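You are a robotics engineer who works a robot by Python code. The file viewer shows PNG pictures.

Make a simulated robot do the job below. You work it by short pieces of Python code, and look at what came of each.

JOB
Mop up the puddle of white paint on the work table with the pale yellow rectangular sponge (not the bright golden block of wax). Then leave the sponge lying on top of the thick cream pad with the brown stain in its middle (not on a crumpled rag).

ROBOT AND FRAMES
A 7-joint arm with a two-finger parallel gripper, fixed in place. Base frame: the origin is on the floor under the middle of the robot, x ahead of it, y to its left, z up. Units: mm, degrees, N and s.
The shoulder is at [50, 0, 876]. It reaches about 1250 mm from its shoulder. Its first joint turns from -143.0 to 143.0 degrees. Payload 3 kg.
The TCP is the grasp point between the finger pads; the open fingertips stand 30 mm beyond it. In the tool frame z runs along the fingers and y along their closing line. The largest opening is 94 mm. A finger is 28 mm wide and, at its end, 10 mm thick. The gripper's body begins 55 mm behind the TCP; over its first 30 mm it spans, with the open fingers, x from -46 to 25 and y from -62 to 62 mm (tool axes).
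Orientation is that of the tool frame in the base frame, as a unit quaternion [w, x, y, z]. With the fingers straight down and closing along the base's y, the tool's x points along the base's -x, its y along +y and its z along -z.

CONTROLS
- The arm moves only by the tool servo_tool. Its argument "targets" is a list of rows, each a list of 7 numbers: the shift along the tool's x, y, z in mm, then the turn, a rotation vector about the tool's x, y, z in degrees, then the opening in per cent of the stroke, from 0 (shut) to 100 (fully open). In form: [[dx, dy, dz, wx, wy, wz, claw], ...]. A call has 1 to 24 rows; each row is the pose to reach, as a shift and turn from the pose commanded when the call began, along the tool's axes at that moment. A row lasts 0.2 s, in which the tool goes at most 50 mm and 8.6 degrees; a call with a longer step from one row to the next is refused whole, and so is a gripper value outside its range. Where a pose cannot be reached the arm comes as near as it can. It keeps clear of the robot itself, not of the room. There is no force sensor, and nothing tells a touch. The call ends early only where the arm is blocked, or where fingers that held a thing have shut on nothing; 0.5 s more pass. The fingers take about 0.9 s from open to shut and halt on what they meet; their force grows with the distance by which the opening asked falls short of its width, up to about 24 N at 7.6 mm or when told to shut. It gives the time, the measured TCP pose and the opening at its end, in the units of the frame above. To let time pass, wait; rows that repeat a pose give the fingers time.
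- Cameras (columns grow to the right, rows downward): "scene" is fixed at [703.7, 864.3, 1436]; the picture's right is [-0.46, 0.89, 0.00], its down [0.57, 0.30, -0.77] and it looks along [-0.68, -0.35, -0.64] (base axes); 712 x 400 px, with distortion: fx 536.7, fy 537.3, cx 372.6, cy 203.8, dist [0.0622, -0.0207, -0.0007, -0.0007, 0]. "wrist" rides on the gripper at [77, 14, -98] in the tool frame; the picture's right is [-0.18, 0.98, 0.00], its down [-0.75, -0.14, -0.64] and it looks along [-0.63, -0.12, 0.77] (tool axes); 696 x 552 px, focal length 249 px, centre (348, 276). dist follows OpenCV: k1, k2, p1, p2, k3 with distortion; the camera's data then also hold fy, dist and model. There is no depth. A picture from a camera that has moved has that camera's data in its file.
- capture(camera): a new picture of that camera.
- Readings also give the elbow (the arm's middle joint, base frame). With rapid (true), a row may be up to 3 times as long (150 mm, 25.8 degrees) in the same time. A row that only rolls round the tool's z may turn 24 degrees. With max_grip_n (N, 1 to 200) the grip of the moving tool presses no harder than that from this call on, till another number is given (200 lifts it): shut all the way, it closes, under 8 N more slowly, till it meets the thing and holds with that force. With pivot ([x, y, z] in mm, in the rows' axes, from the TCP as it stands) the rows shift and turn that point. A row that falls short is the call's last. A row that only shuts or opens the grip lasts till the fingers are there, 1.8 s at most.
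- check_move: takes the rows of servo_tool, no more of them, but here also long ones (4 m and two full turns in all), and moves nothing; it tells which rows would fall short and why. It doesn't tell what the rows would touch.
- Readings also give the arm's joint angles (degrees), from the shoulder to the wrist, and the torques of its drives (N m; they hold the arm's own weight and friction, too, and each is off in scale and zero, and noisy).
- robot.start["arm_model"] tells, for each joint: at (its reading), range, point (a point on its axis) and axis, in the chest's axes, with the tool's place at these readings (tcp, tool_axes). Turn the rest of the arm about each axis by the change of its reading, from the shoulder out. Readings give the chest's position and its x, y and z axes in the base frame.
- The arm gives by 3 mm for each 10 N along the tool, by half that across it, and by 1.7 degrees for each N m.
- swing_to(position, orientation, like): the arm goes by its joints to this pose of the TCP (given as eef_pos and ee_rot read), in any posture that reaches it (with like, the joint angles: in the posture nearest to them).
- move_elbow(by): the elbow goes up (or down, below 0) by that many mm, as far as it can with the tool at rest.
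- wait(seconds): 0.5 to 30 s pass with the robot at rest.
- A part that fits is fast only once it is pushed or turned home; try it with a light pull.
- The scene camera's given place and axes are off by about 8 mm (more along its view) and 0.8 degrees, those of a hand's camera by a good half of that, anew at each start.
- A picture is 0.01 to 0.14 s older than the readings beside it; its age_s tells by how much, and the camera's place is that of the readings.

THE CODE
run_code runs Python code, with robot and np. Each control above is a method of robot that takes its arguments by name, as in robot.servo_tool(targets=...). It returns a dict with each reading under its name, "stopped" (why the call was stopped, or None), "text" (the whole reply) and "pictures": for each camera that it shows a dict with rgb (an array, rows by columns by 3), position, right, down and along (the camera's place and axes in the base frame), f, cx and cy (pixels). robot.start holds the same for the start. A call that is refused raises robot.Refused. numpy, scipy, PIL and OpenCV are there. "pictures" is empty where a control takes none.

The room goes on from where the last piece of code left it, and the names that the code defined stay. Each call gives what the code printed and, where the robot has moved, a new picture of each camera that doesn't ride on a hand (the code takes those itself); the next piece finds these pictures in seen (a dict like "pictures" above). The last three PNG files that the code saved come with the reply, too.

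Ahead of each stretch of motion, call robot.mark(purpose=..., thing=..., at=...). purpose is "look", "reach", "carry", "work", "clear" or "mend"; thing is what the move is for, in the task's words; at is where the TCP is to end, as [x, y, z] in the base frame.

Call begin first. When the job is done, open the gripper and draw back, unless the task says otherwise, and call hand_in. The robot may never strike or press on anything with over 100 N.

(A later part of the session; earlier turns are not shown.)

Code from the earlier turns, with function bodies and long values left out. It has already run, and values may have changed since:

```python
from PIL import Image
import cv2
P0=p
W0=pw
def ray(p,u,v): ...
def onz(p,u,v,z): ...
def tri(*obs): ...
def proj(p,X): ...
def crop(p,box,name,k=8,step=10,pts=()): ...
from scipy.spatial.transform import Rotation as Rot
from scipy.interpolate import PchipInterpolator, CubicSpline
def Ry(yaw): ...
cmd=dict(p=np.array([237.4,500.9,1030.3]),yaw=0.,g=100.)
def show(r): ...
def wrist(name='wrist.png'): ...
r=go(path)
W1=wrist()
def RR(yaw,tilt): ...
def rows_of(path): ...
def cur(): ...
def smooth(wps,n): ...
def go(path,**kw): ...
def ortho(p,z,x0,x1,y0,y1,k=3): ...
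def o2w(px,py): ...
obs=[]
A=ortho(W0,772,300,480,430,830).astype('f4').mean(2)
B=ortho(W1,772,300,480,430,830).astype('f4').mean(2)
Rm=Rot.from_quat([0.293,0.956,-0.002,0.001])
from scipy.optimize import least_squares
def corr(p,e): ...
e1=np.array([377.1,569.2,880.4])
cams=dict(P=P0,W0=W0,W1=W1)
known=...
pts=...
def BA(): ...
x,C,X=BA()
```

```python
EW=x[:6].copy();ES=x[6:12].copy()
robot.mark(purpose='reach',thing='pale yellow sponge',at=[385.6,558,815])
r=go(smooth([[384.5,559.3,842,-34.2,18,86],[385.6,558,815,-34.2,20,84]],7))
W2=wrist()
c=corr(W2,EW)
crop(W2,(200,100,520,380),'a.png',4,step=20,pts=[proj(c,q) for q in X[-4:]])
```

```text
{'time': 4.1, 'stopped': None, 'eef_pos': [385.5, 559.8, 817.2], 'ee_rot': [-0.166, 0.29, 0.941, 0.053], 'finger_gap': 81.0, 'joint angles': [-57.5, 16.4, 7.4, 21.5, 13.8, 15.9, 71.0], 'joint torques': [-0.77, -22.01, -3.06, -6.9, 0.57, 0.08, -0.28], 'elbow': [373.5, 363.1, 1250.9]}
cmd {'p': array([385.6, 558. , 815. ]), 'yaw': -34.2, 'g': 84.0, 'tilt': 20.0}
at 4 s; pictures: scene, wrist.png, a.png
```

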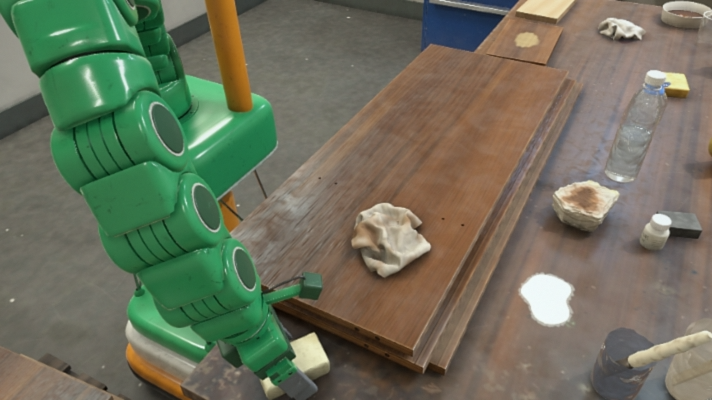

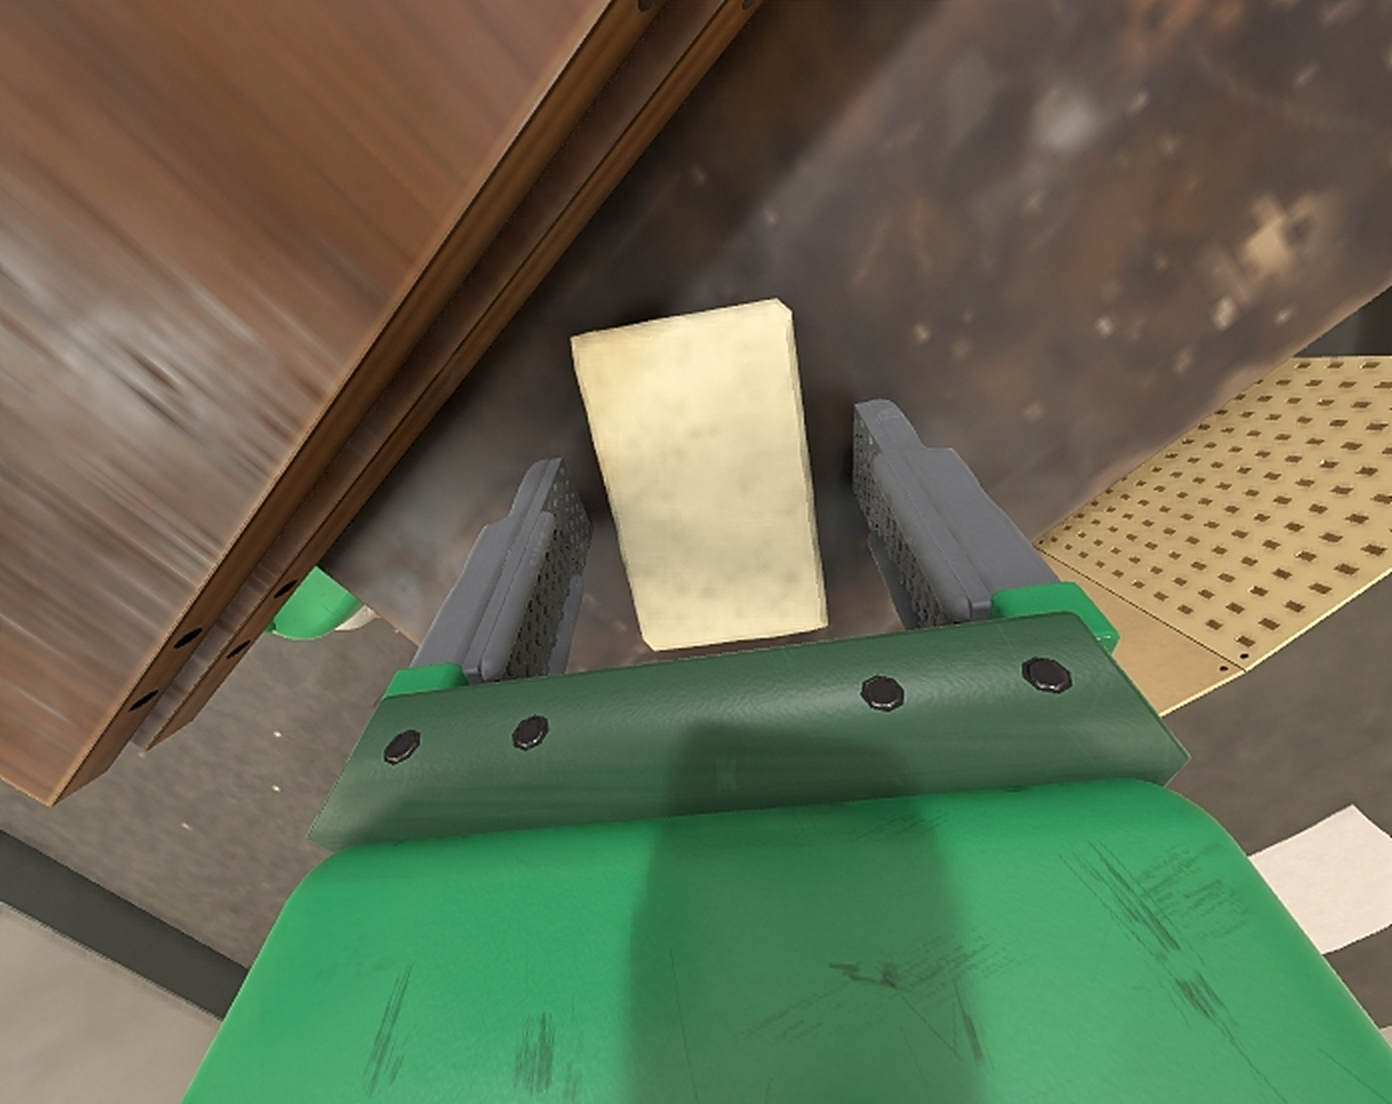

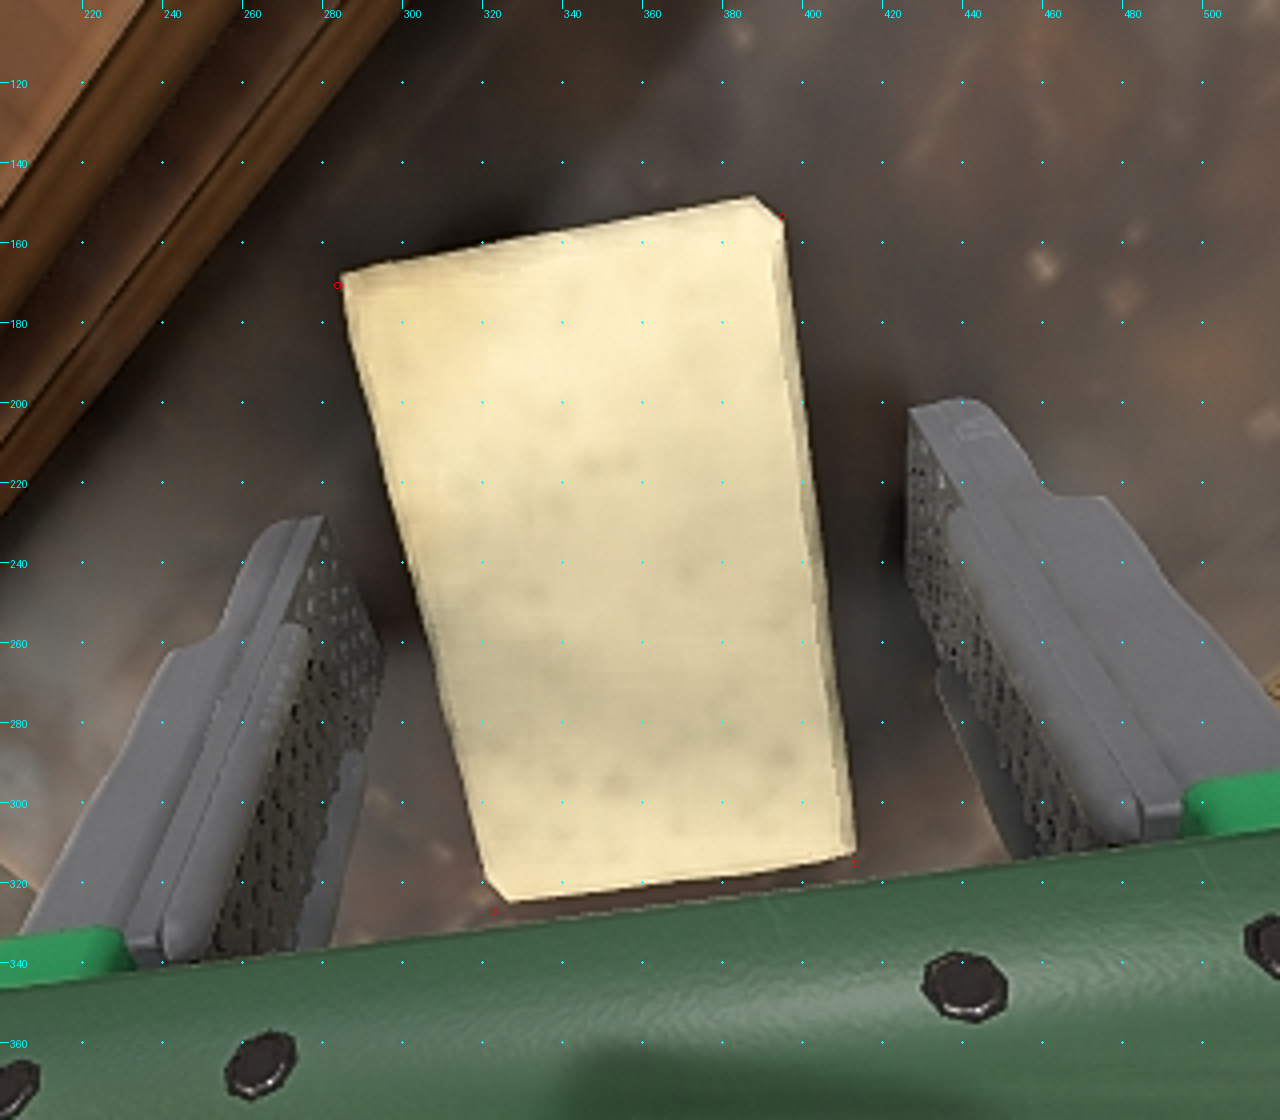

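```python
np.set_printoptions(suppress=True,linewidth=160)
cams['W2']=W2
c1=corr(W1,EW);c2=corr(W2,EW)
def o2w(px,py): return np.array([300+py/3,430+px/3,775])
Ai=ortho(c1,775,300,480,430,830);Bi=ortho(c2,775,300,480,430,830)
A=Ai.astype('f4').mean(2);B=Bi.astype('f4').mean(2)
for u,v in [(922,332),(1104,325),(1224,313),(1269,243),(1067,125),(1032,410),(771,217),(699,176),(1034,200),(1297,76),(1180,248)]:
    q=onz(c2,u/2-.5,v/2-.5,775);py,px=int((q[0]-300)*3),int((q[1]-430)*3)
    h=16;S=14;t=B[py-h:py+h+1,px-h:px+h+1]
    m=cv2.matchTemplate(A[py-h-S:py+h+S+1,px-h-S:px+h+S+1],t,cv2.TM_CCOEFF_NORMED)
    _,vv,_,l=cv2.minMaxLoc(m);dx,dy=l[0]-S,l[1]-S
    print(px,py,round(vv,2),dx,dy)
    if vv>.8: pts.insert(0,('T',dict(W2=proj(c2,o2w(px,py)),W1=proj(c1,o2w(px+dx,py+dy)))))
for i,uv in zip(range(-4,0),[(284,168),(394.5,147.5),(413.5,312.5),(321.5,326)]): pts[i][1]['W2']=uv
pts[-6][1]['W2']=(26,402.5)
x,C,X=BA();print(X[-4:].round(1))
show(robot.capture(camera='wrist'))
```

```text
610 272 0.98 -2 3
717 370 0.99 -2 4
787 428 0.99 -1 4
832 404 1.0 -1 4
766 231 0.99 -2 4
640 389 0.98 -2 4
576 120 0.97 -2 3
555 60 0.94 -2 3
724 255 0.97 -2 3
889 318 0.98 -1 4
785 361 0.9 -1 4
[ -4.72   0.06   3.32  -0.3    0.03   0.25  -2.2   -1.18   2.4   -0.15  -0.31   0.47 775.57 823.85 802.  ] [0.74 0.82 0.92 0.22 0.19 0.25 4.71 4.33 3.58 0.34 0.38 0.19 1.21 1.38 1.37] cost 14.43253216425106 3.5860133749122745
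[[327.8 565.2 802. ]
 [359.2 608.5 802. ]
 [431.5 560.3 802. ]
 [401.4 514.6 802. ]]
Traceback (most recent call last):
  File "code9", line 17, in <module>
    show(robot.capture(camera='wrist'))
    ~~~~^^^^^^^^^^^^^^^^^^^^^^^^^^^^^^^
  File "code4", line 19, in show
    print({k:r[k] for k in('time','stopped','eef_pos','ee_rot','finger_gap','joint angles','joint torques','elbow')})
             ~^^^
KeyError: 'time'
at 4 s; pictures: none, as the robot has not moved
```

```python
EW=x[:6].copy();ES=x[6:12].copy()
robot.mark(purpose='reach',thing='pale yellow sponge',at=[385,557.5,814])
r=go([[385.1,557.4,814,-34.2,20,0]],max_grip_n=16)
rG=r
W3=wrist()
PS=corr(P0,ES);ZT=775.5
m=(P0['rgb'].min(2)>190);m[:265]=0;m[335:]=0;m[:,:510]=0;m[:,580:]=0
cn=max(cv2.findContours(m.astype('u1'),cv2.RETR_EXTERNAL,cv2.CHAIN_APPROX_NONE)[0],key=len)[:,0]
PUD=np.array([onz(PS,u,v,ZT) for u,v in cn]);print(PUD.min(0),PUD.max(0),PUD.mean(0))
for Y in(-70,-60):
    ex=RR(Y,0).apply([1,0,0]);ey=RR(Y,0).apply([0,1,0]);d=PUD-PUD.mean(0);print(Y,ex,ey,(d@ex).min(),(d@ex).max(),(d@ey).min(),(d@ey).max())
Image.fromarray(ortho(PS,ZT,-300,350,650,1150,2)).save('a.png')
```

```text
{'time': 5.4, 'stopped': None, 'eef_pos': [383.6, 557.9, 816.2], 'ee_rot': [-0.166, 0.29, 0.941, 0.053], 'finger_gap': 47.7, 'joint angles': [-57.5, 16.4, 7.4, 21.6, 13.9, 15.8, 70.9], 'joint torques': [-0.24, -20.29, -2.45, -4.57, 0.56, -0.4, -0.26], 'elbow': [373.5, 363.1, 1250.9]}
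cmd {'p': array([385.1, 557.4, 814. ]), 'yaw': -34.2, 'g': 0.0, 'tilt': 20.0}
[ 40.82755817 802.40772111 775.5       ] [141.6449514  880.58925658 775.5       ] [ 90.80546495 845.02274921 775.5       ]
-70 [-0.34202014  0.93969262  0.        ] [0.93969262 0.34202014 0.        ] -40.6870292465359 37.70414387953208 -49.98650365938122 50.73376727031852
-60 [-0.5        0.8660254  0.       ] [0.8660254 0.5       0.       ] -39.26274756396405 41.599382494498634 -49.91003286055726 49.47439478503539
at 5 s; pictures: scene, wrist.png, a.png
```

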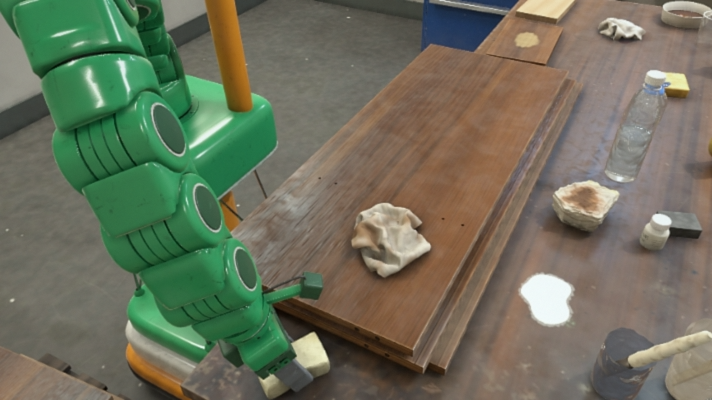

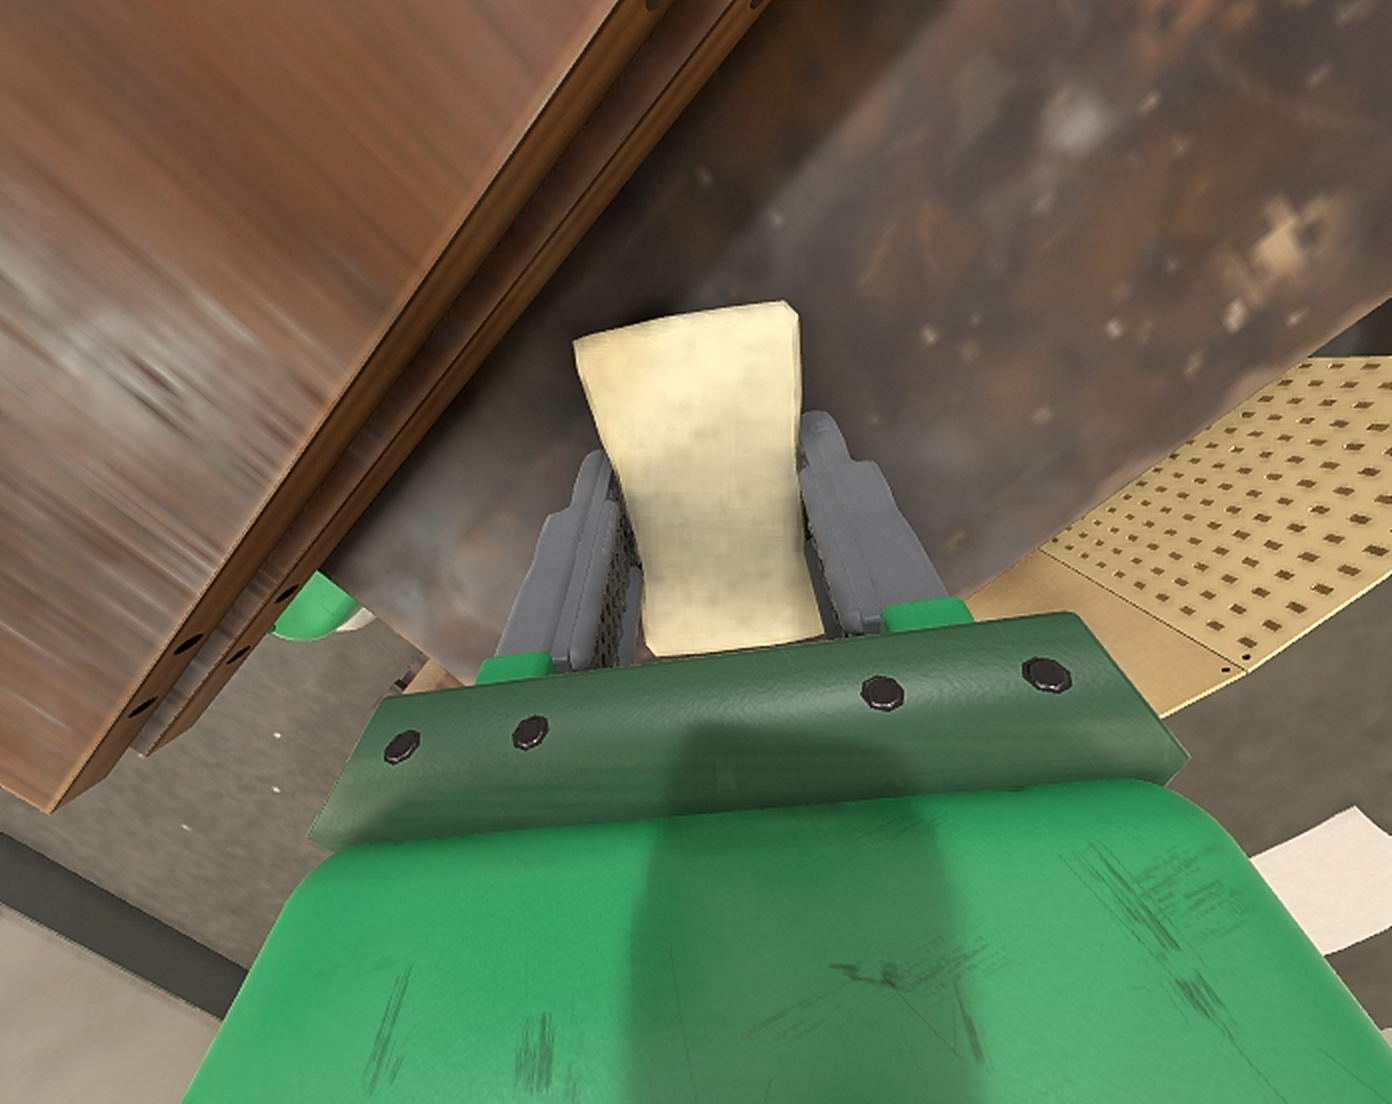

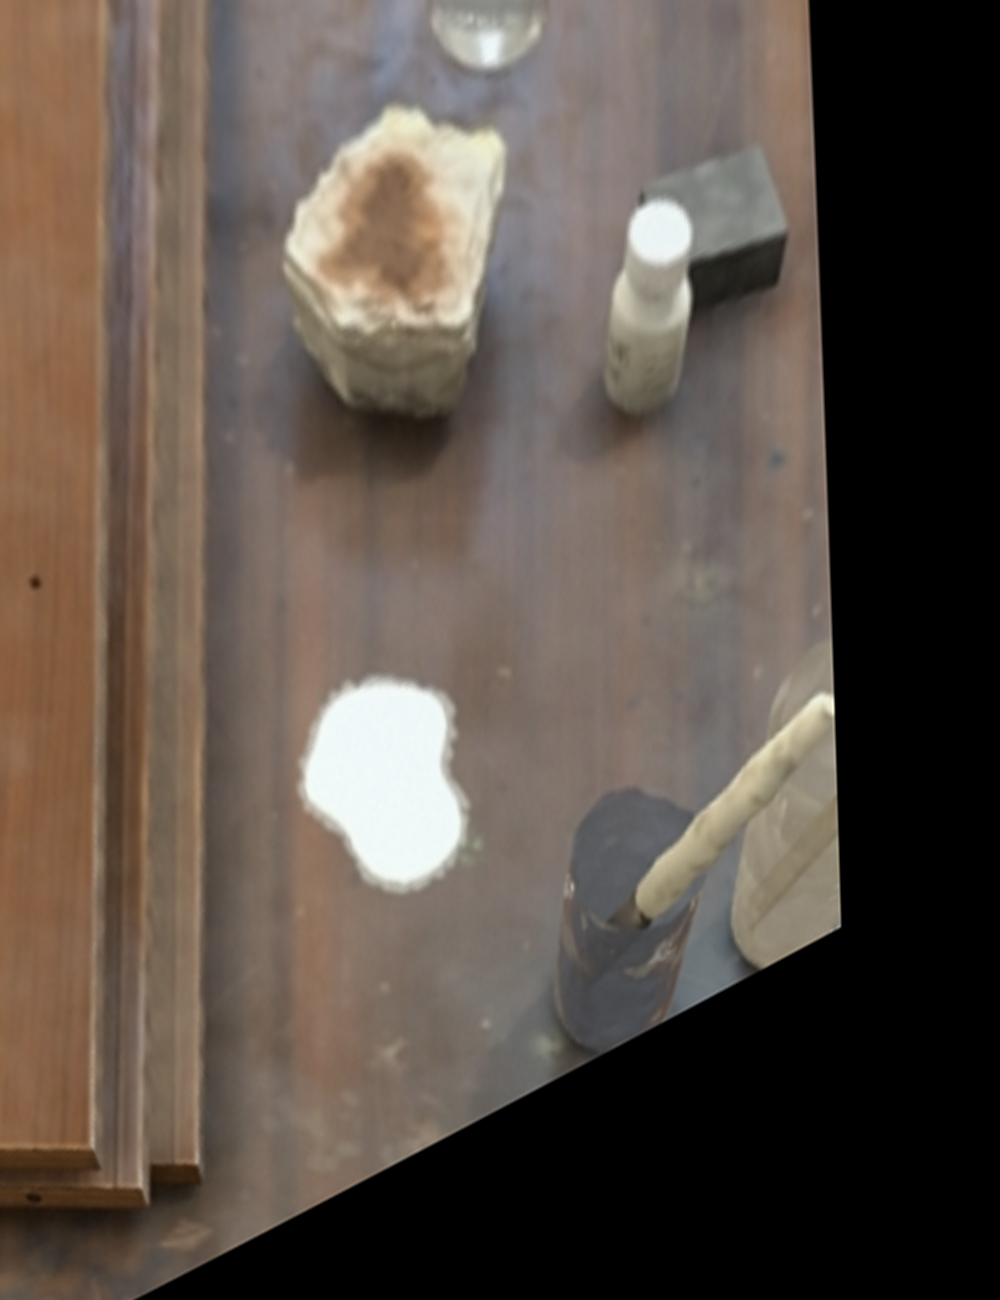

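```python
YW=-68
ex=RR(YW,0).apply([1,0,0]);ey=RR(YW,0).apply([0,1,0]);PC=np.array([90.8,844.5,0])
def wp(a,b,z):  # sponge centre at a along the stroke, b across
    q=PC+a*ey+(b-5.4)*ex;return [q[0],q[1],z,YW,20,0]
path=smooth([[380,564,872,-36,20,0],[345,615,910,-44,20,0],[255,730,915,-58,20,0],[165,828,895,-66,20,0],wp(48,6,850)],18)
print(robot.check_move(targets=rows_of(path))['text'],np.linalg.norm(np.diff(path[:,:3],axis=0),axis=1).max())
robot.mark(purpose='carry',thing='sponge to the puddle of white paint',at=wp(48,6,850)[:3])
r=go(path);rH=r
W4=wrist()
```

```text
every row is in reach 42.47893247131546
{'time': 9.5, 'stopped': None, 'eef_pos': [135.0, 864.0, 850.9], 'ee_rot': [-0.145, 0.551, 0.816, 0.098], 'finger_gap': 24.3, 'joint angles': [-67.8, 22.4, -9.8, 10.0, 19.5, 18.2, 146.2], 'joint torques': [-0.7, -24.35, 1.4, -7.65, 0.46, -0.17, -0.34], 'elbow': [144.8, 544.3, 1195.3]}
cmd {'p': array([135.08006106, 863.0374268 , 850.        ]), 'yaw': -68.0, 'g': 0.0, 'tilt': 20.0}
at 9 s; pictures: scene, wrist.png
```

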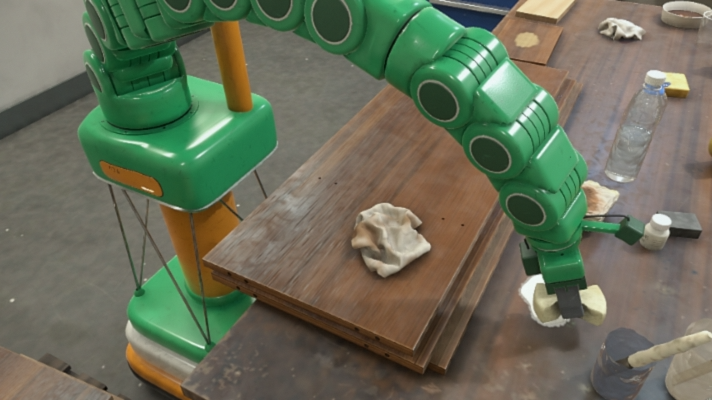

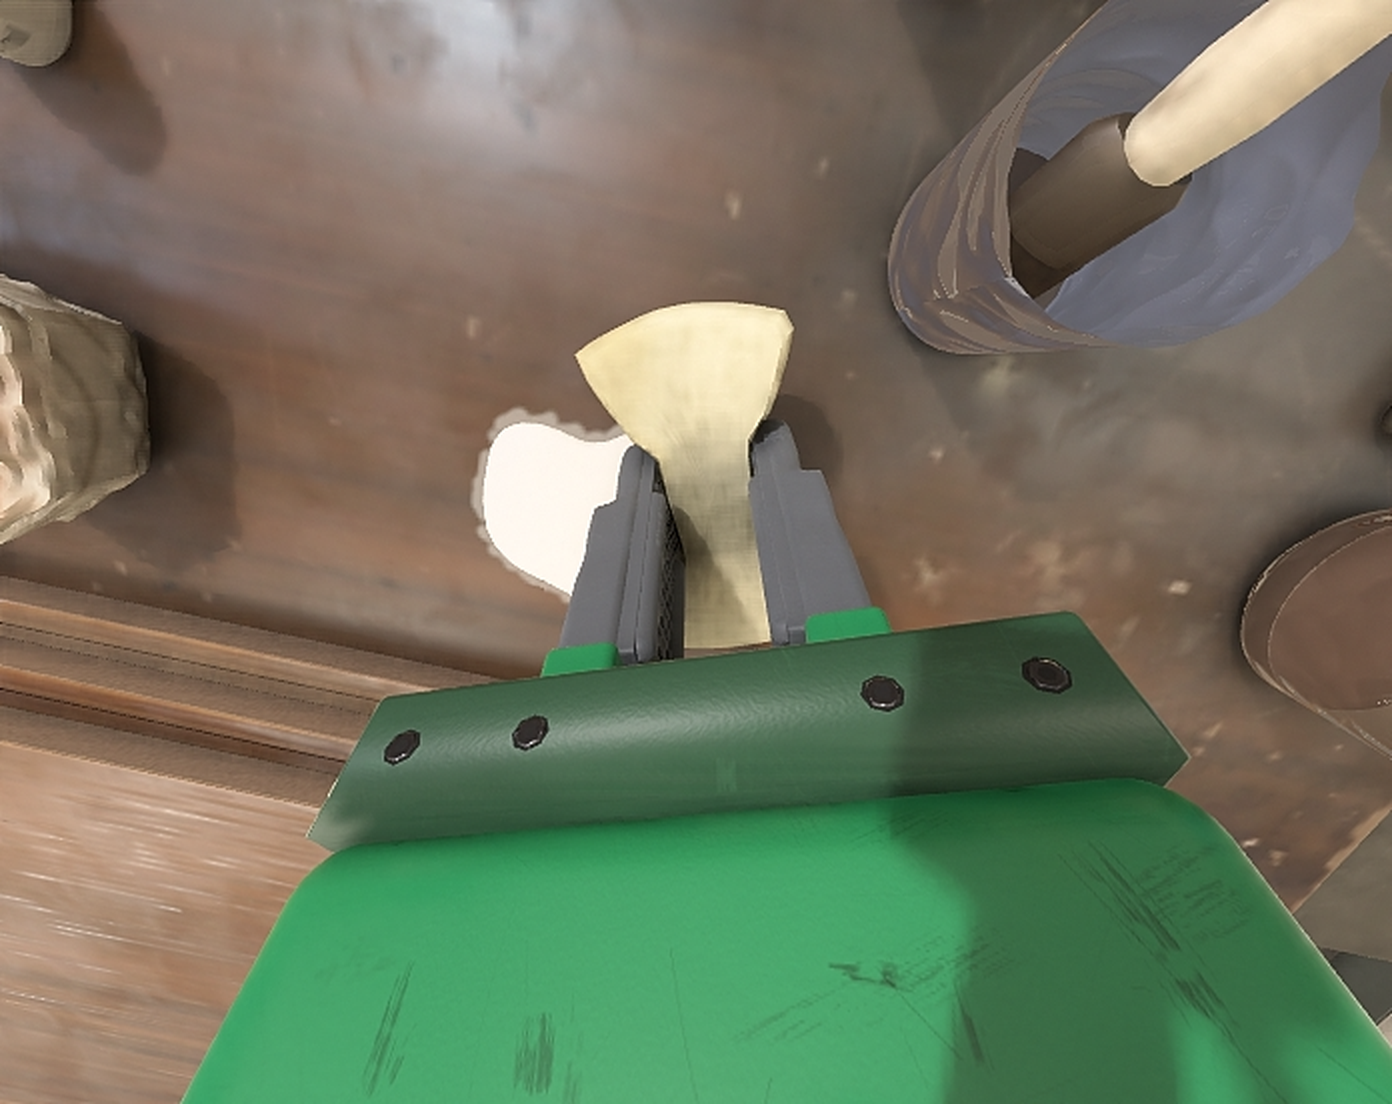

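```python
P4=seen['scene']
crop(P4,(505,240,665,360),'a.png',8)
c4=corr(W4,EW)
a=ortho(PS,ZT,-120,300,720,1000,2.5);b=ortho(c4,ZT,-120,300,720,1000,2.5)
Image.fromarray(np.hstack([a,b])).save('b.png')
def so(px,py): return proj(PS,[-300+py/2,650+px/2,ZT])
for (px,py),(u,v) in [((504,672),(472,327)),((487,1023),(937,453)),((385,987),(884,531)),((758,671),(640,120)),((549,1046),(998,376)),((392,1052),(926,572)),((526,945),(850,297))]:
    print(np.array([-300+py/2,650+px/2]),onz(c4,u/2-.5,v/2-.5,ZT).round(1),tri((PS,*so(px,py)),(c4,u/2-.5,v/2-.5)))
```

```text
[ 36. 902.] [ 34.3 896.4 775.5] (array([ 34.7, 899.2, 775.1]), [2.9, 2.9])
[211.5 893.5] [210.7 888.7 775.5] (array([211. , 891.1, 775.3]), [2.4, 2.4])
[193.5 842.5] [201.9 855.4 775.5] (array([199.3, 849.4, 780.2]), [7.0, 7.0])
[  35.5 1029. ] [ 84.6 967.1 775.5] (array([ 87.6, 987.3, 813.1]), [31.5, 31.5])
[223.  924.5] [221.3 918.5 775.5] (array([222.2, 921.6, 774.1]), [3.0, 3.0])
[226. 846.] [223.9 842.5 775.5] (array([224.6, 844.1, 774.5]), [1.9, 1.9])
[172.5 913. ] [163.4 932.2 775.5] (array([165.2, 923.4, 768.8]), [9.9, 9.9])
at 9 s; pictures: a.png, b.png
```

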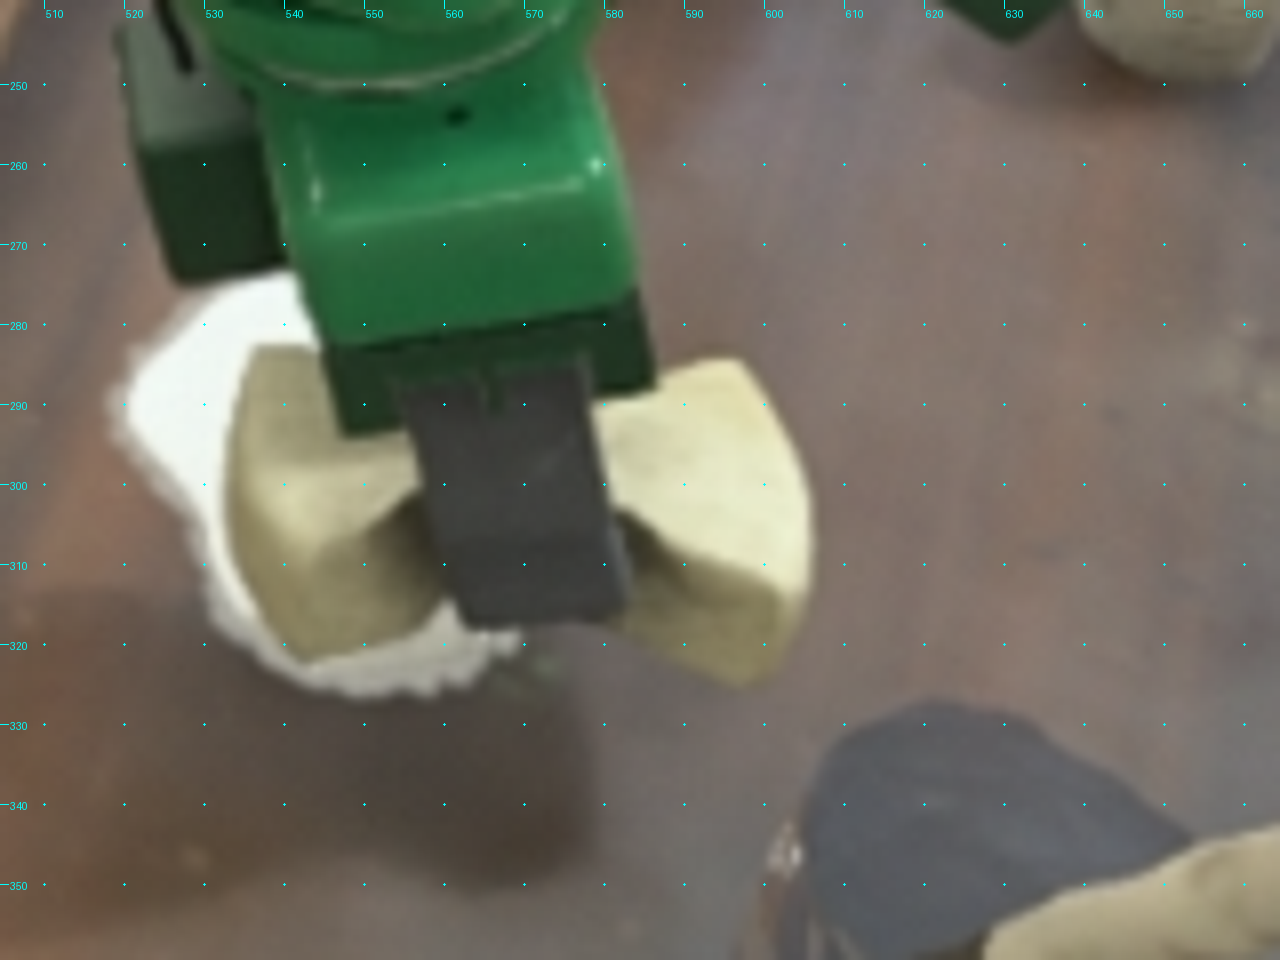

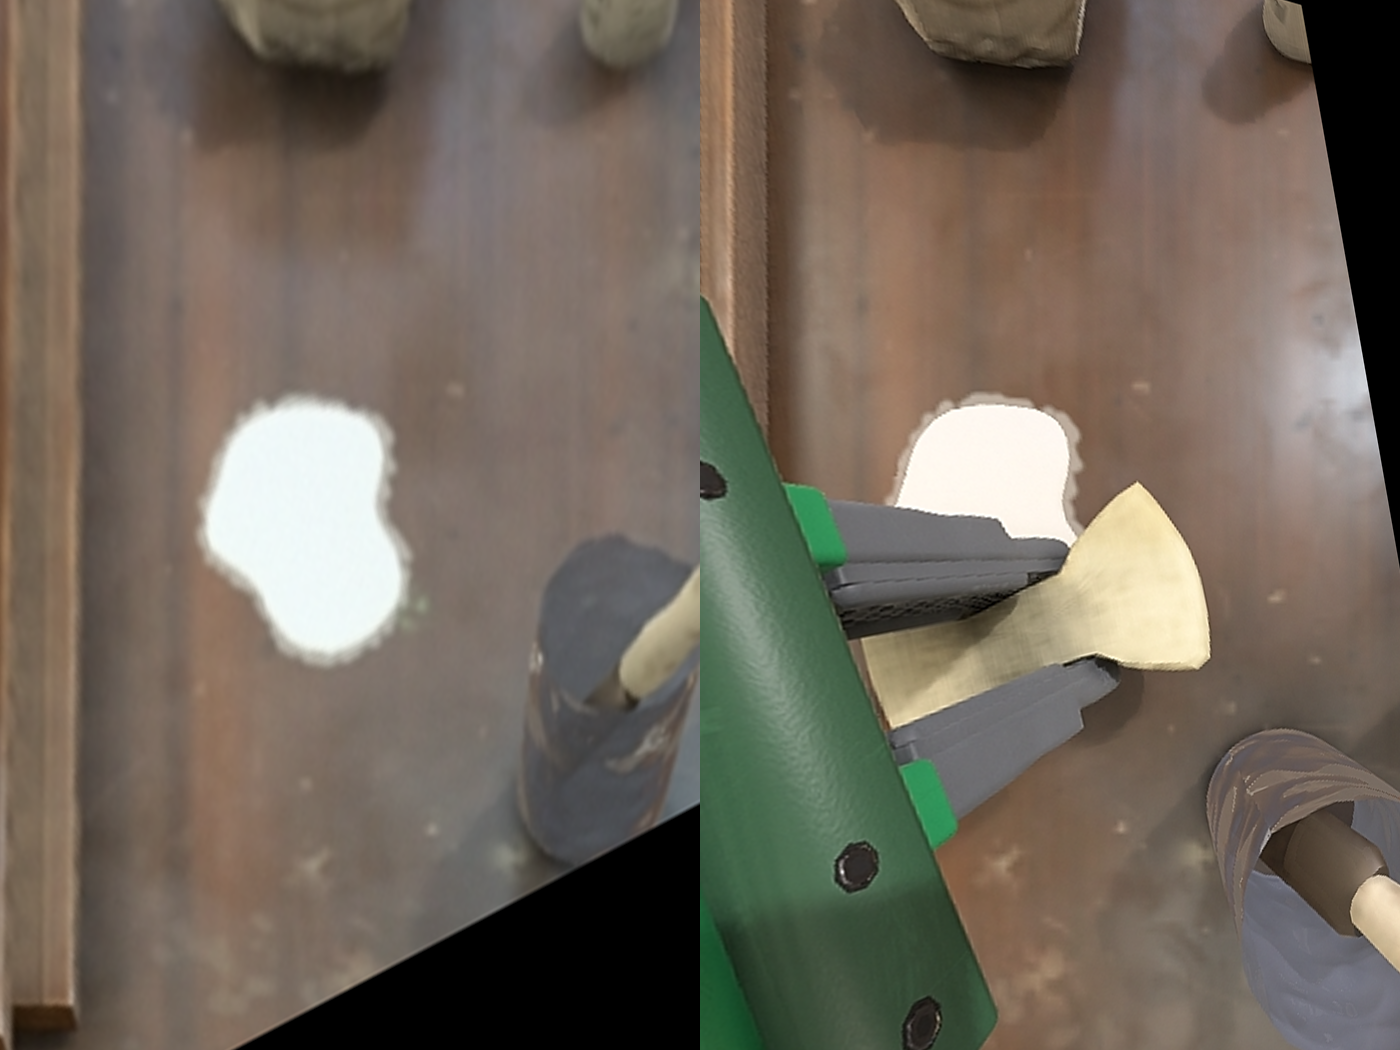

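```python
PC=np.array([89.3,840,0])
path=smooth([wp(48,6,813)],6)
path[:,5]=[30,34,38,42,42,42]
robot.mark(purpose='work',thing='mop the puddle of white paint with the sponge',at=wp(48,6,813)[:3])
r=go(path)
W5=wrist()
P5=robot.capture(camera='scene')['pictures']['scene'];crop(P5,(490,250,650,370),'a.png',8)
```

```text
{'time': 11.3, 'stopped': None, 'eef_pos': [133.0, 859.3, 815.0], 'ee_rot': [-0.145, 0.55, 0.816, 0.097], 'finger_gap': 39.9, 'joint angles': [-67.7, 22.9, -10.1, 10.7, 20.2, 16.7, 145.0], 'joint torques': [-0.48, -22.12, 0.78, -5.72, 0.27, 0.11, -0.26], 'elbow': [147.0, 547.8, 1176.4]}
cmd {'p': array([133.58006106, 858.5374268 , 813.        ]), 'yaw': -68.0, 'g': 42.0, 'tilt': 20.0}
at 12 s; pictures: scene, wrist.png, a.png
```

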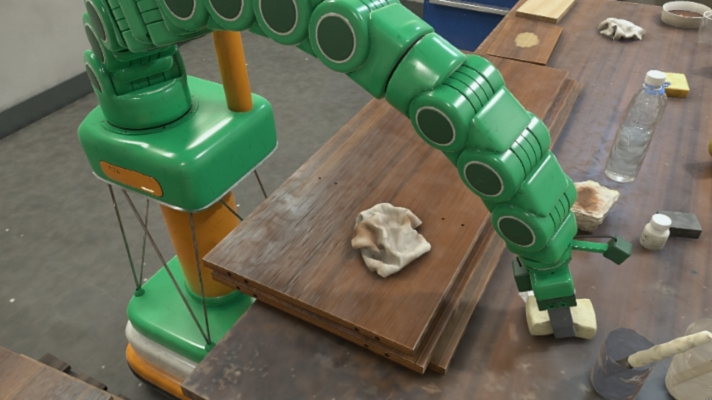

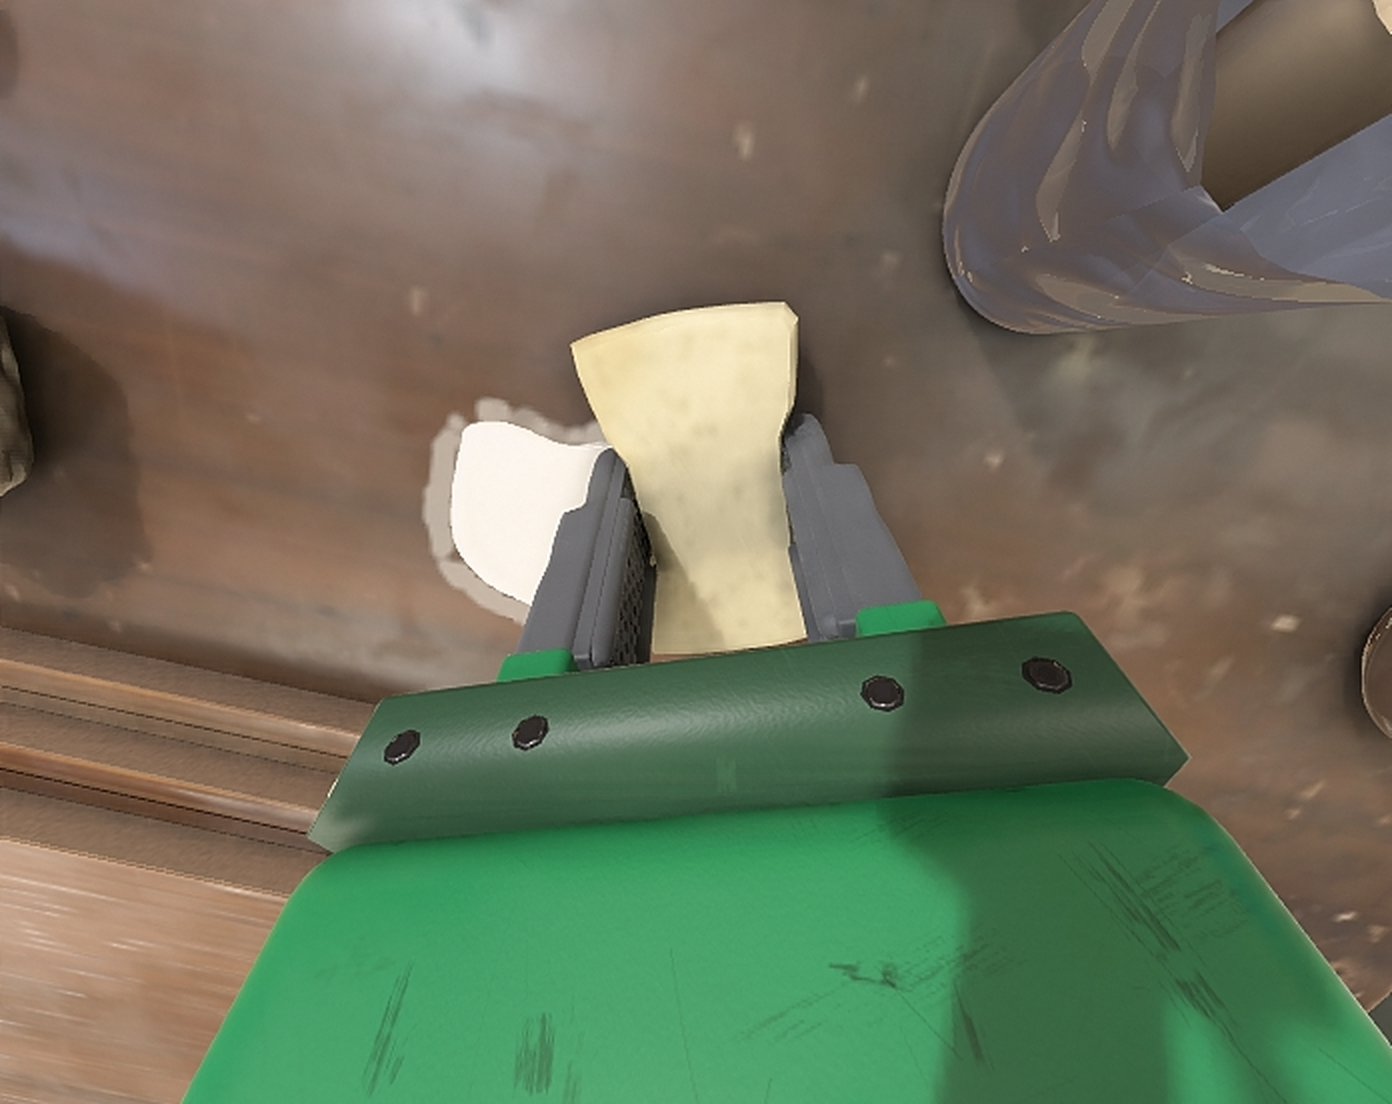

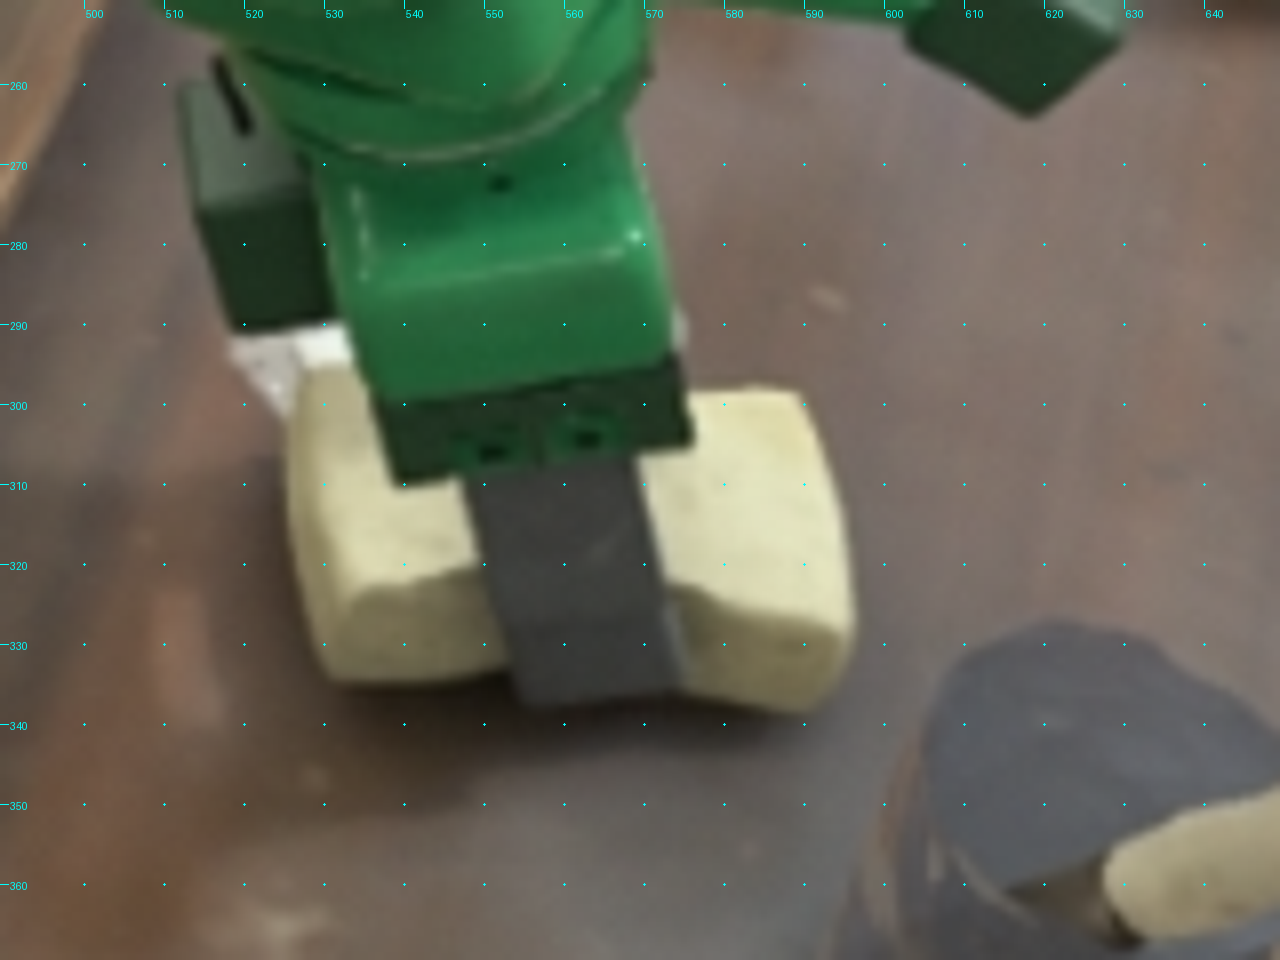

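```python
path=smooth([wp(30,7,812.5),wp(-54,7,812.5)],22)
print(robot.check_move(targets=rows_of(path))['text'])
robot.mark(purpose='work',thing='mop the puddle of white paint with the sponge',at=wp(-54,7,812.5)[:3])
r=go(path)
W6=wrist()
P6=robot.capture(camera='scene')['pictures']['scene'];crop(P6,(470,230,630,350),'a.png',8)
```

```text
every row is in reach
{'time': 17.6, 'stopped': None, 'eef_pos': [38.1, 821.9, 815.1], 'ee_rot': [-0.142, 0.552, 0.816, 0.1], 'finger_gap': 24.4, 'joint angles': [-72.6, 20.3, -12.8, 14.6, 26.0, 13.7, 148.3], 'joint torques': [-0.46, -18.18, 2.04, -3.95, 0.43, 0.5, -0.28], 'elbow': [66.9, 530.6, 1203.5]}
cmd {'p': array([ 38.6327013 , 821.25473812, 812.5       ]), 'yaw': -68.0, 'g': 0.0, 'tilt': 20.0}
at 18 s; pictures: scene, wrist.png, a.png
```

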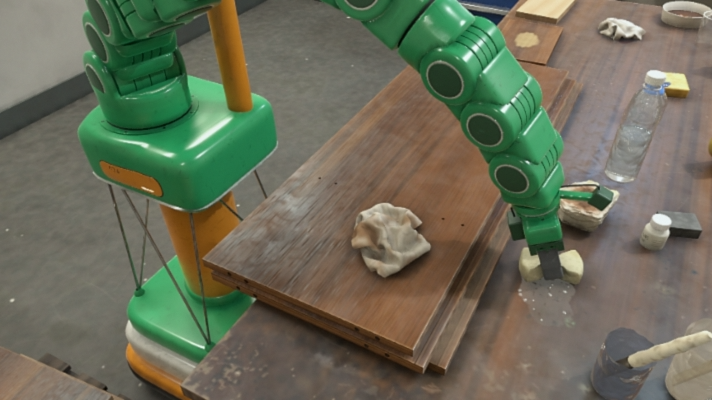

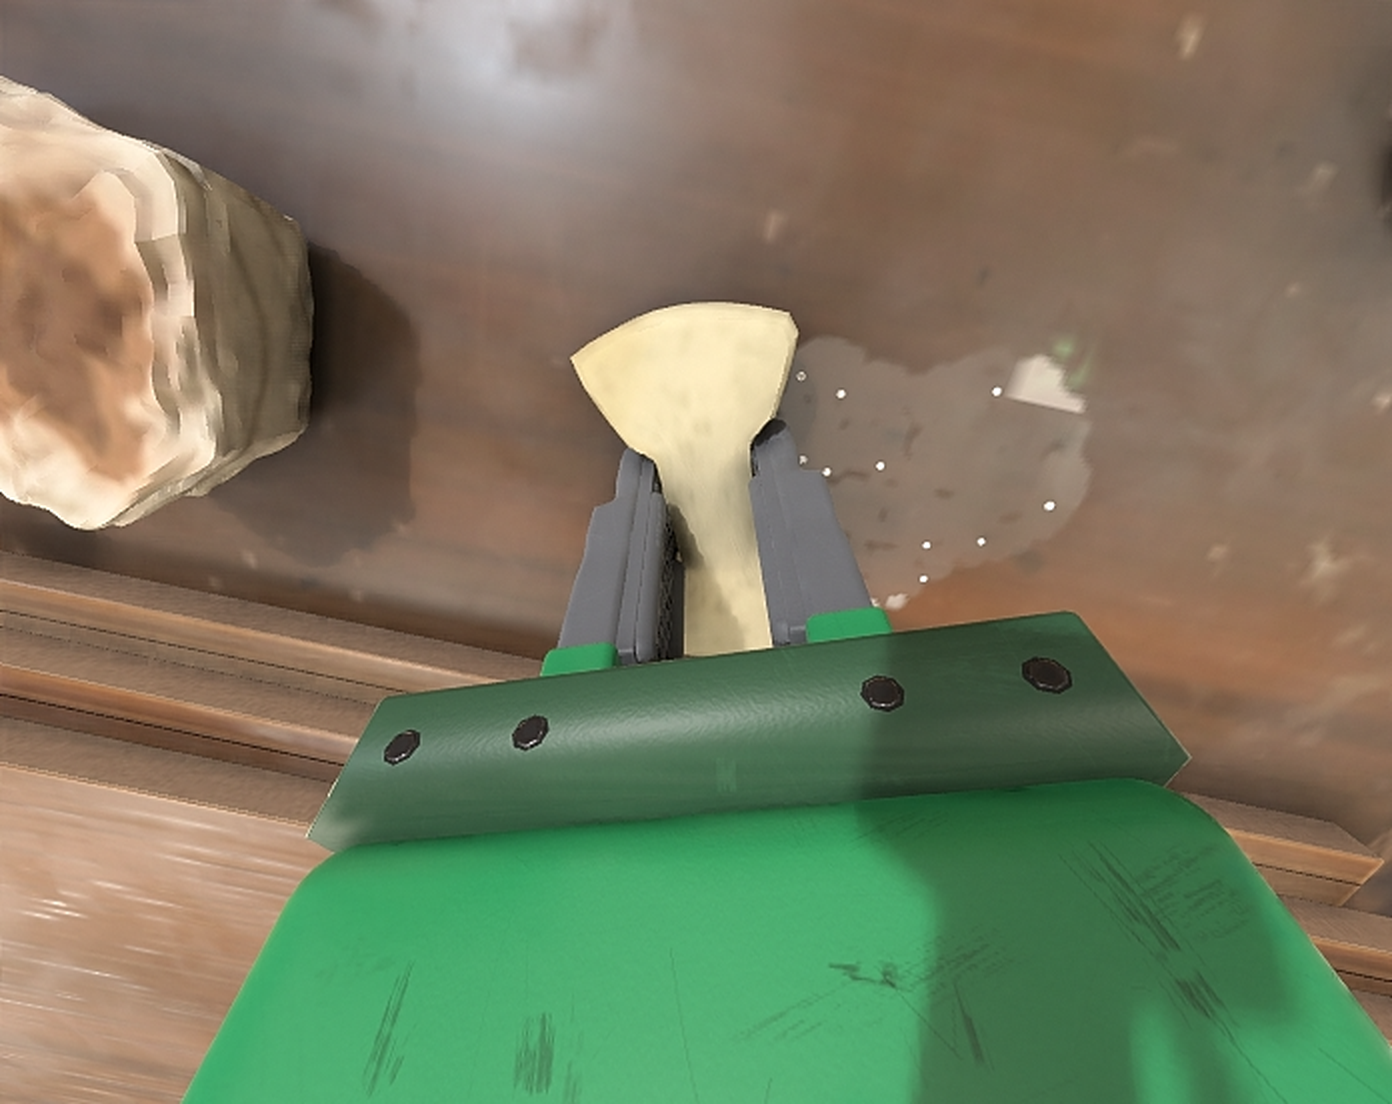

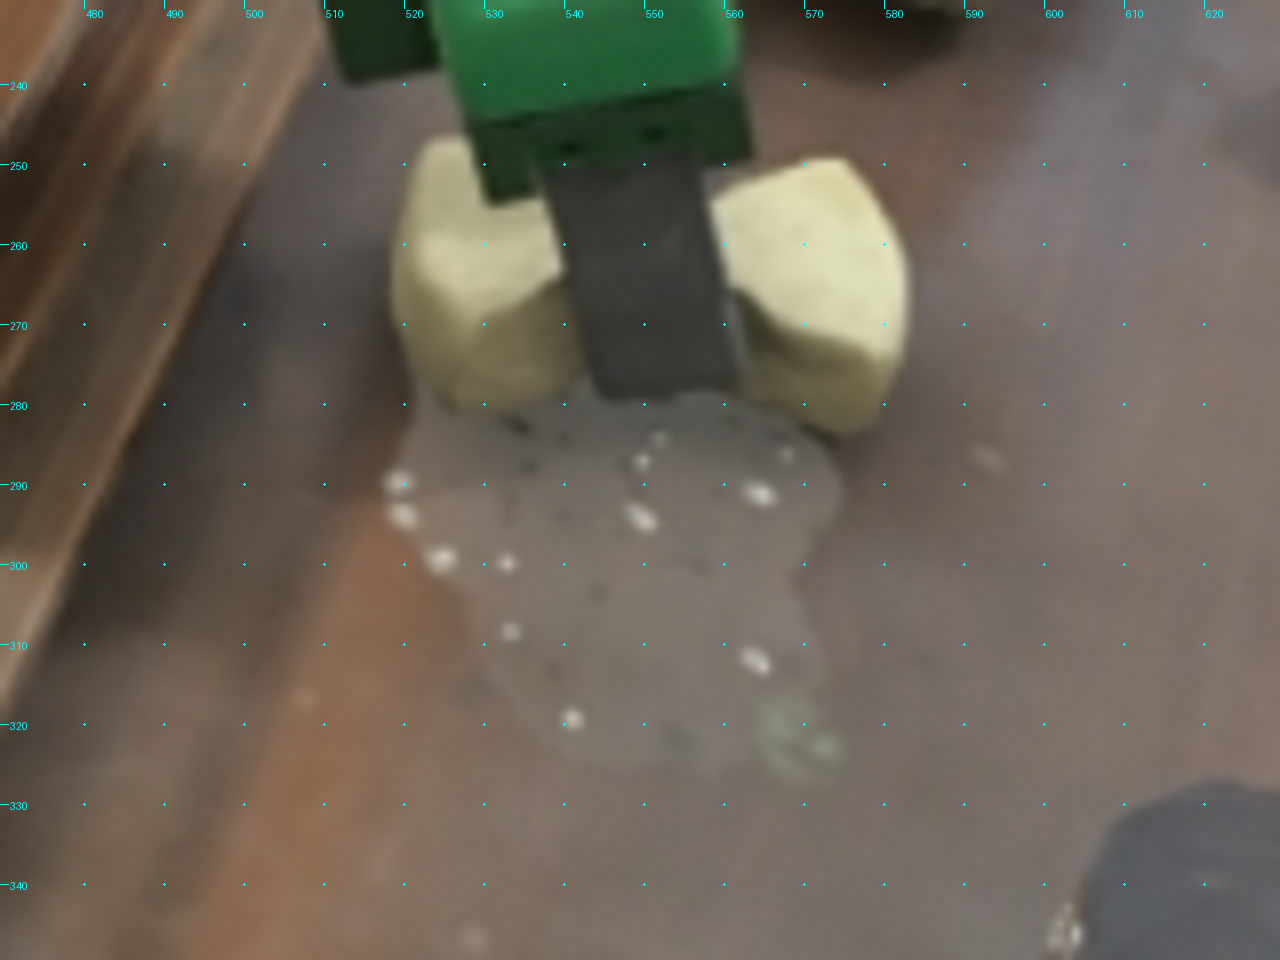

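```python
c6=corr(W6,EW)
def ab(q): d=q-PC;return np.array([d@ex*0+d@ey,d@ex]).round(0)
for u,v in [(801,376),(841,394),(996,391),(1049,506),(923,579),(897,601),(1045,385)]:
    print('w',ab(onz(c6,u/2-.5,v/2-.5,ZT)))
for u,v in [(519,290),(520,294),(524.5,299),(568,286),(564.5,291),(564,312),(541,319)]:
    print('s',ab(onz(PS,u,v,ZT)+[-1.5,-5,0]))
print('sponge corners',ab(onz(c6,571/2,358/2,801)),ab(onz(c6,795/2,315/2,801)),ab(onz(PS,527,281,ZT)+[-1.5,-5,0]),ab(onz(PS,577,284,ZT)+[-1.5,-5,0]))
print('board edge',onz(c6,540/2,657/2,791),onz(c6,0,555/2,791),onz(c6,1330/2,822/2,775.5),onz(c6,1382/2,862/2,791))
```

```text
w [-24.  35.]
w [-13.  28.]
w [30. 21.]
w [ 47. -16.]
w [  9. -35.]
w [ -0. -42.]
w [44. 20.]
s [-12. -43.]
s [ -4. -42.]
s [  6. -37.]
s [-28.  35.]
s [-17.  28.]
s [26. 20.]
s [ 42. -17.]
sponge corners [-82.  50.] [-27.  50.] [-32. -28.] [-33.  50.]
board edge [ -7.62368017 761.35612751 791.        ] [-186.26180962  757.71531472  791.        ] [294.09256626 749.33483121 775.5       ] [295.38784033 748.56573066 791.        ]
at 18 s; pictures: none, as the robot has not moved
```

```python
def wp(a,b,z,g=42):
    q=PC+a*ey+(b-5.4)*ex;return [q[0],q[1],z,YW,20,g]
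path=smooth([wp(-46,-2,812.5),wp(-30,-4,812.5),wp(15,-4,812.5),wp(60,-1,812.5)],22)
path[:,5]=42;path[:3,5]=[31,36,40]
print(robot.check_move(targets=rows_of(path))['text'])
robot.mark(purpose='work',thing='mop the last drops of white paint with the sponge',at=wp(60,-1,812.5)[:3])
r=go(path)
W7=wrist()
P7=robot.capture(camera='scene')['pictures']['scene'];crop(P7,(470,240,630,360),'a.png',8)
```

```text
every row is in reach
{'time': 23.3, 'stopped': None, 'eef_pos': [146.7, 856.4, 814.3], 'ee_rot': [-0.143, 0.551, 0.816, 0.097], 'finger_gap': 41.0, 'joint angles': [-66.9, 22.9, -10.0, 10.7, 20.2, 16.8, 144.1], 'joint torques': [0.2, -21.39, 1.12, -5.96, 0.25, -0.22, -0.35], 'elbow': [153.1, 547.7, 1174.1]}
cmd {'p': array([147.32851347, 856.54241894, 812.5       ]), 'yaw': -68.0, 'g': 42.0, 'tilt': 20.0}
at 24 s; pictures: scene, wrist.png, a.png
```

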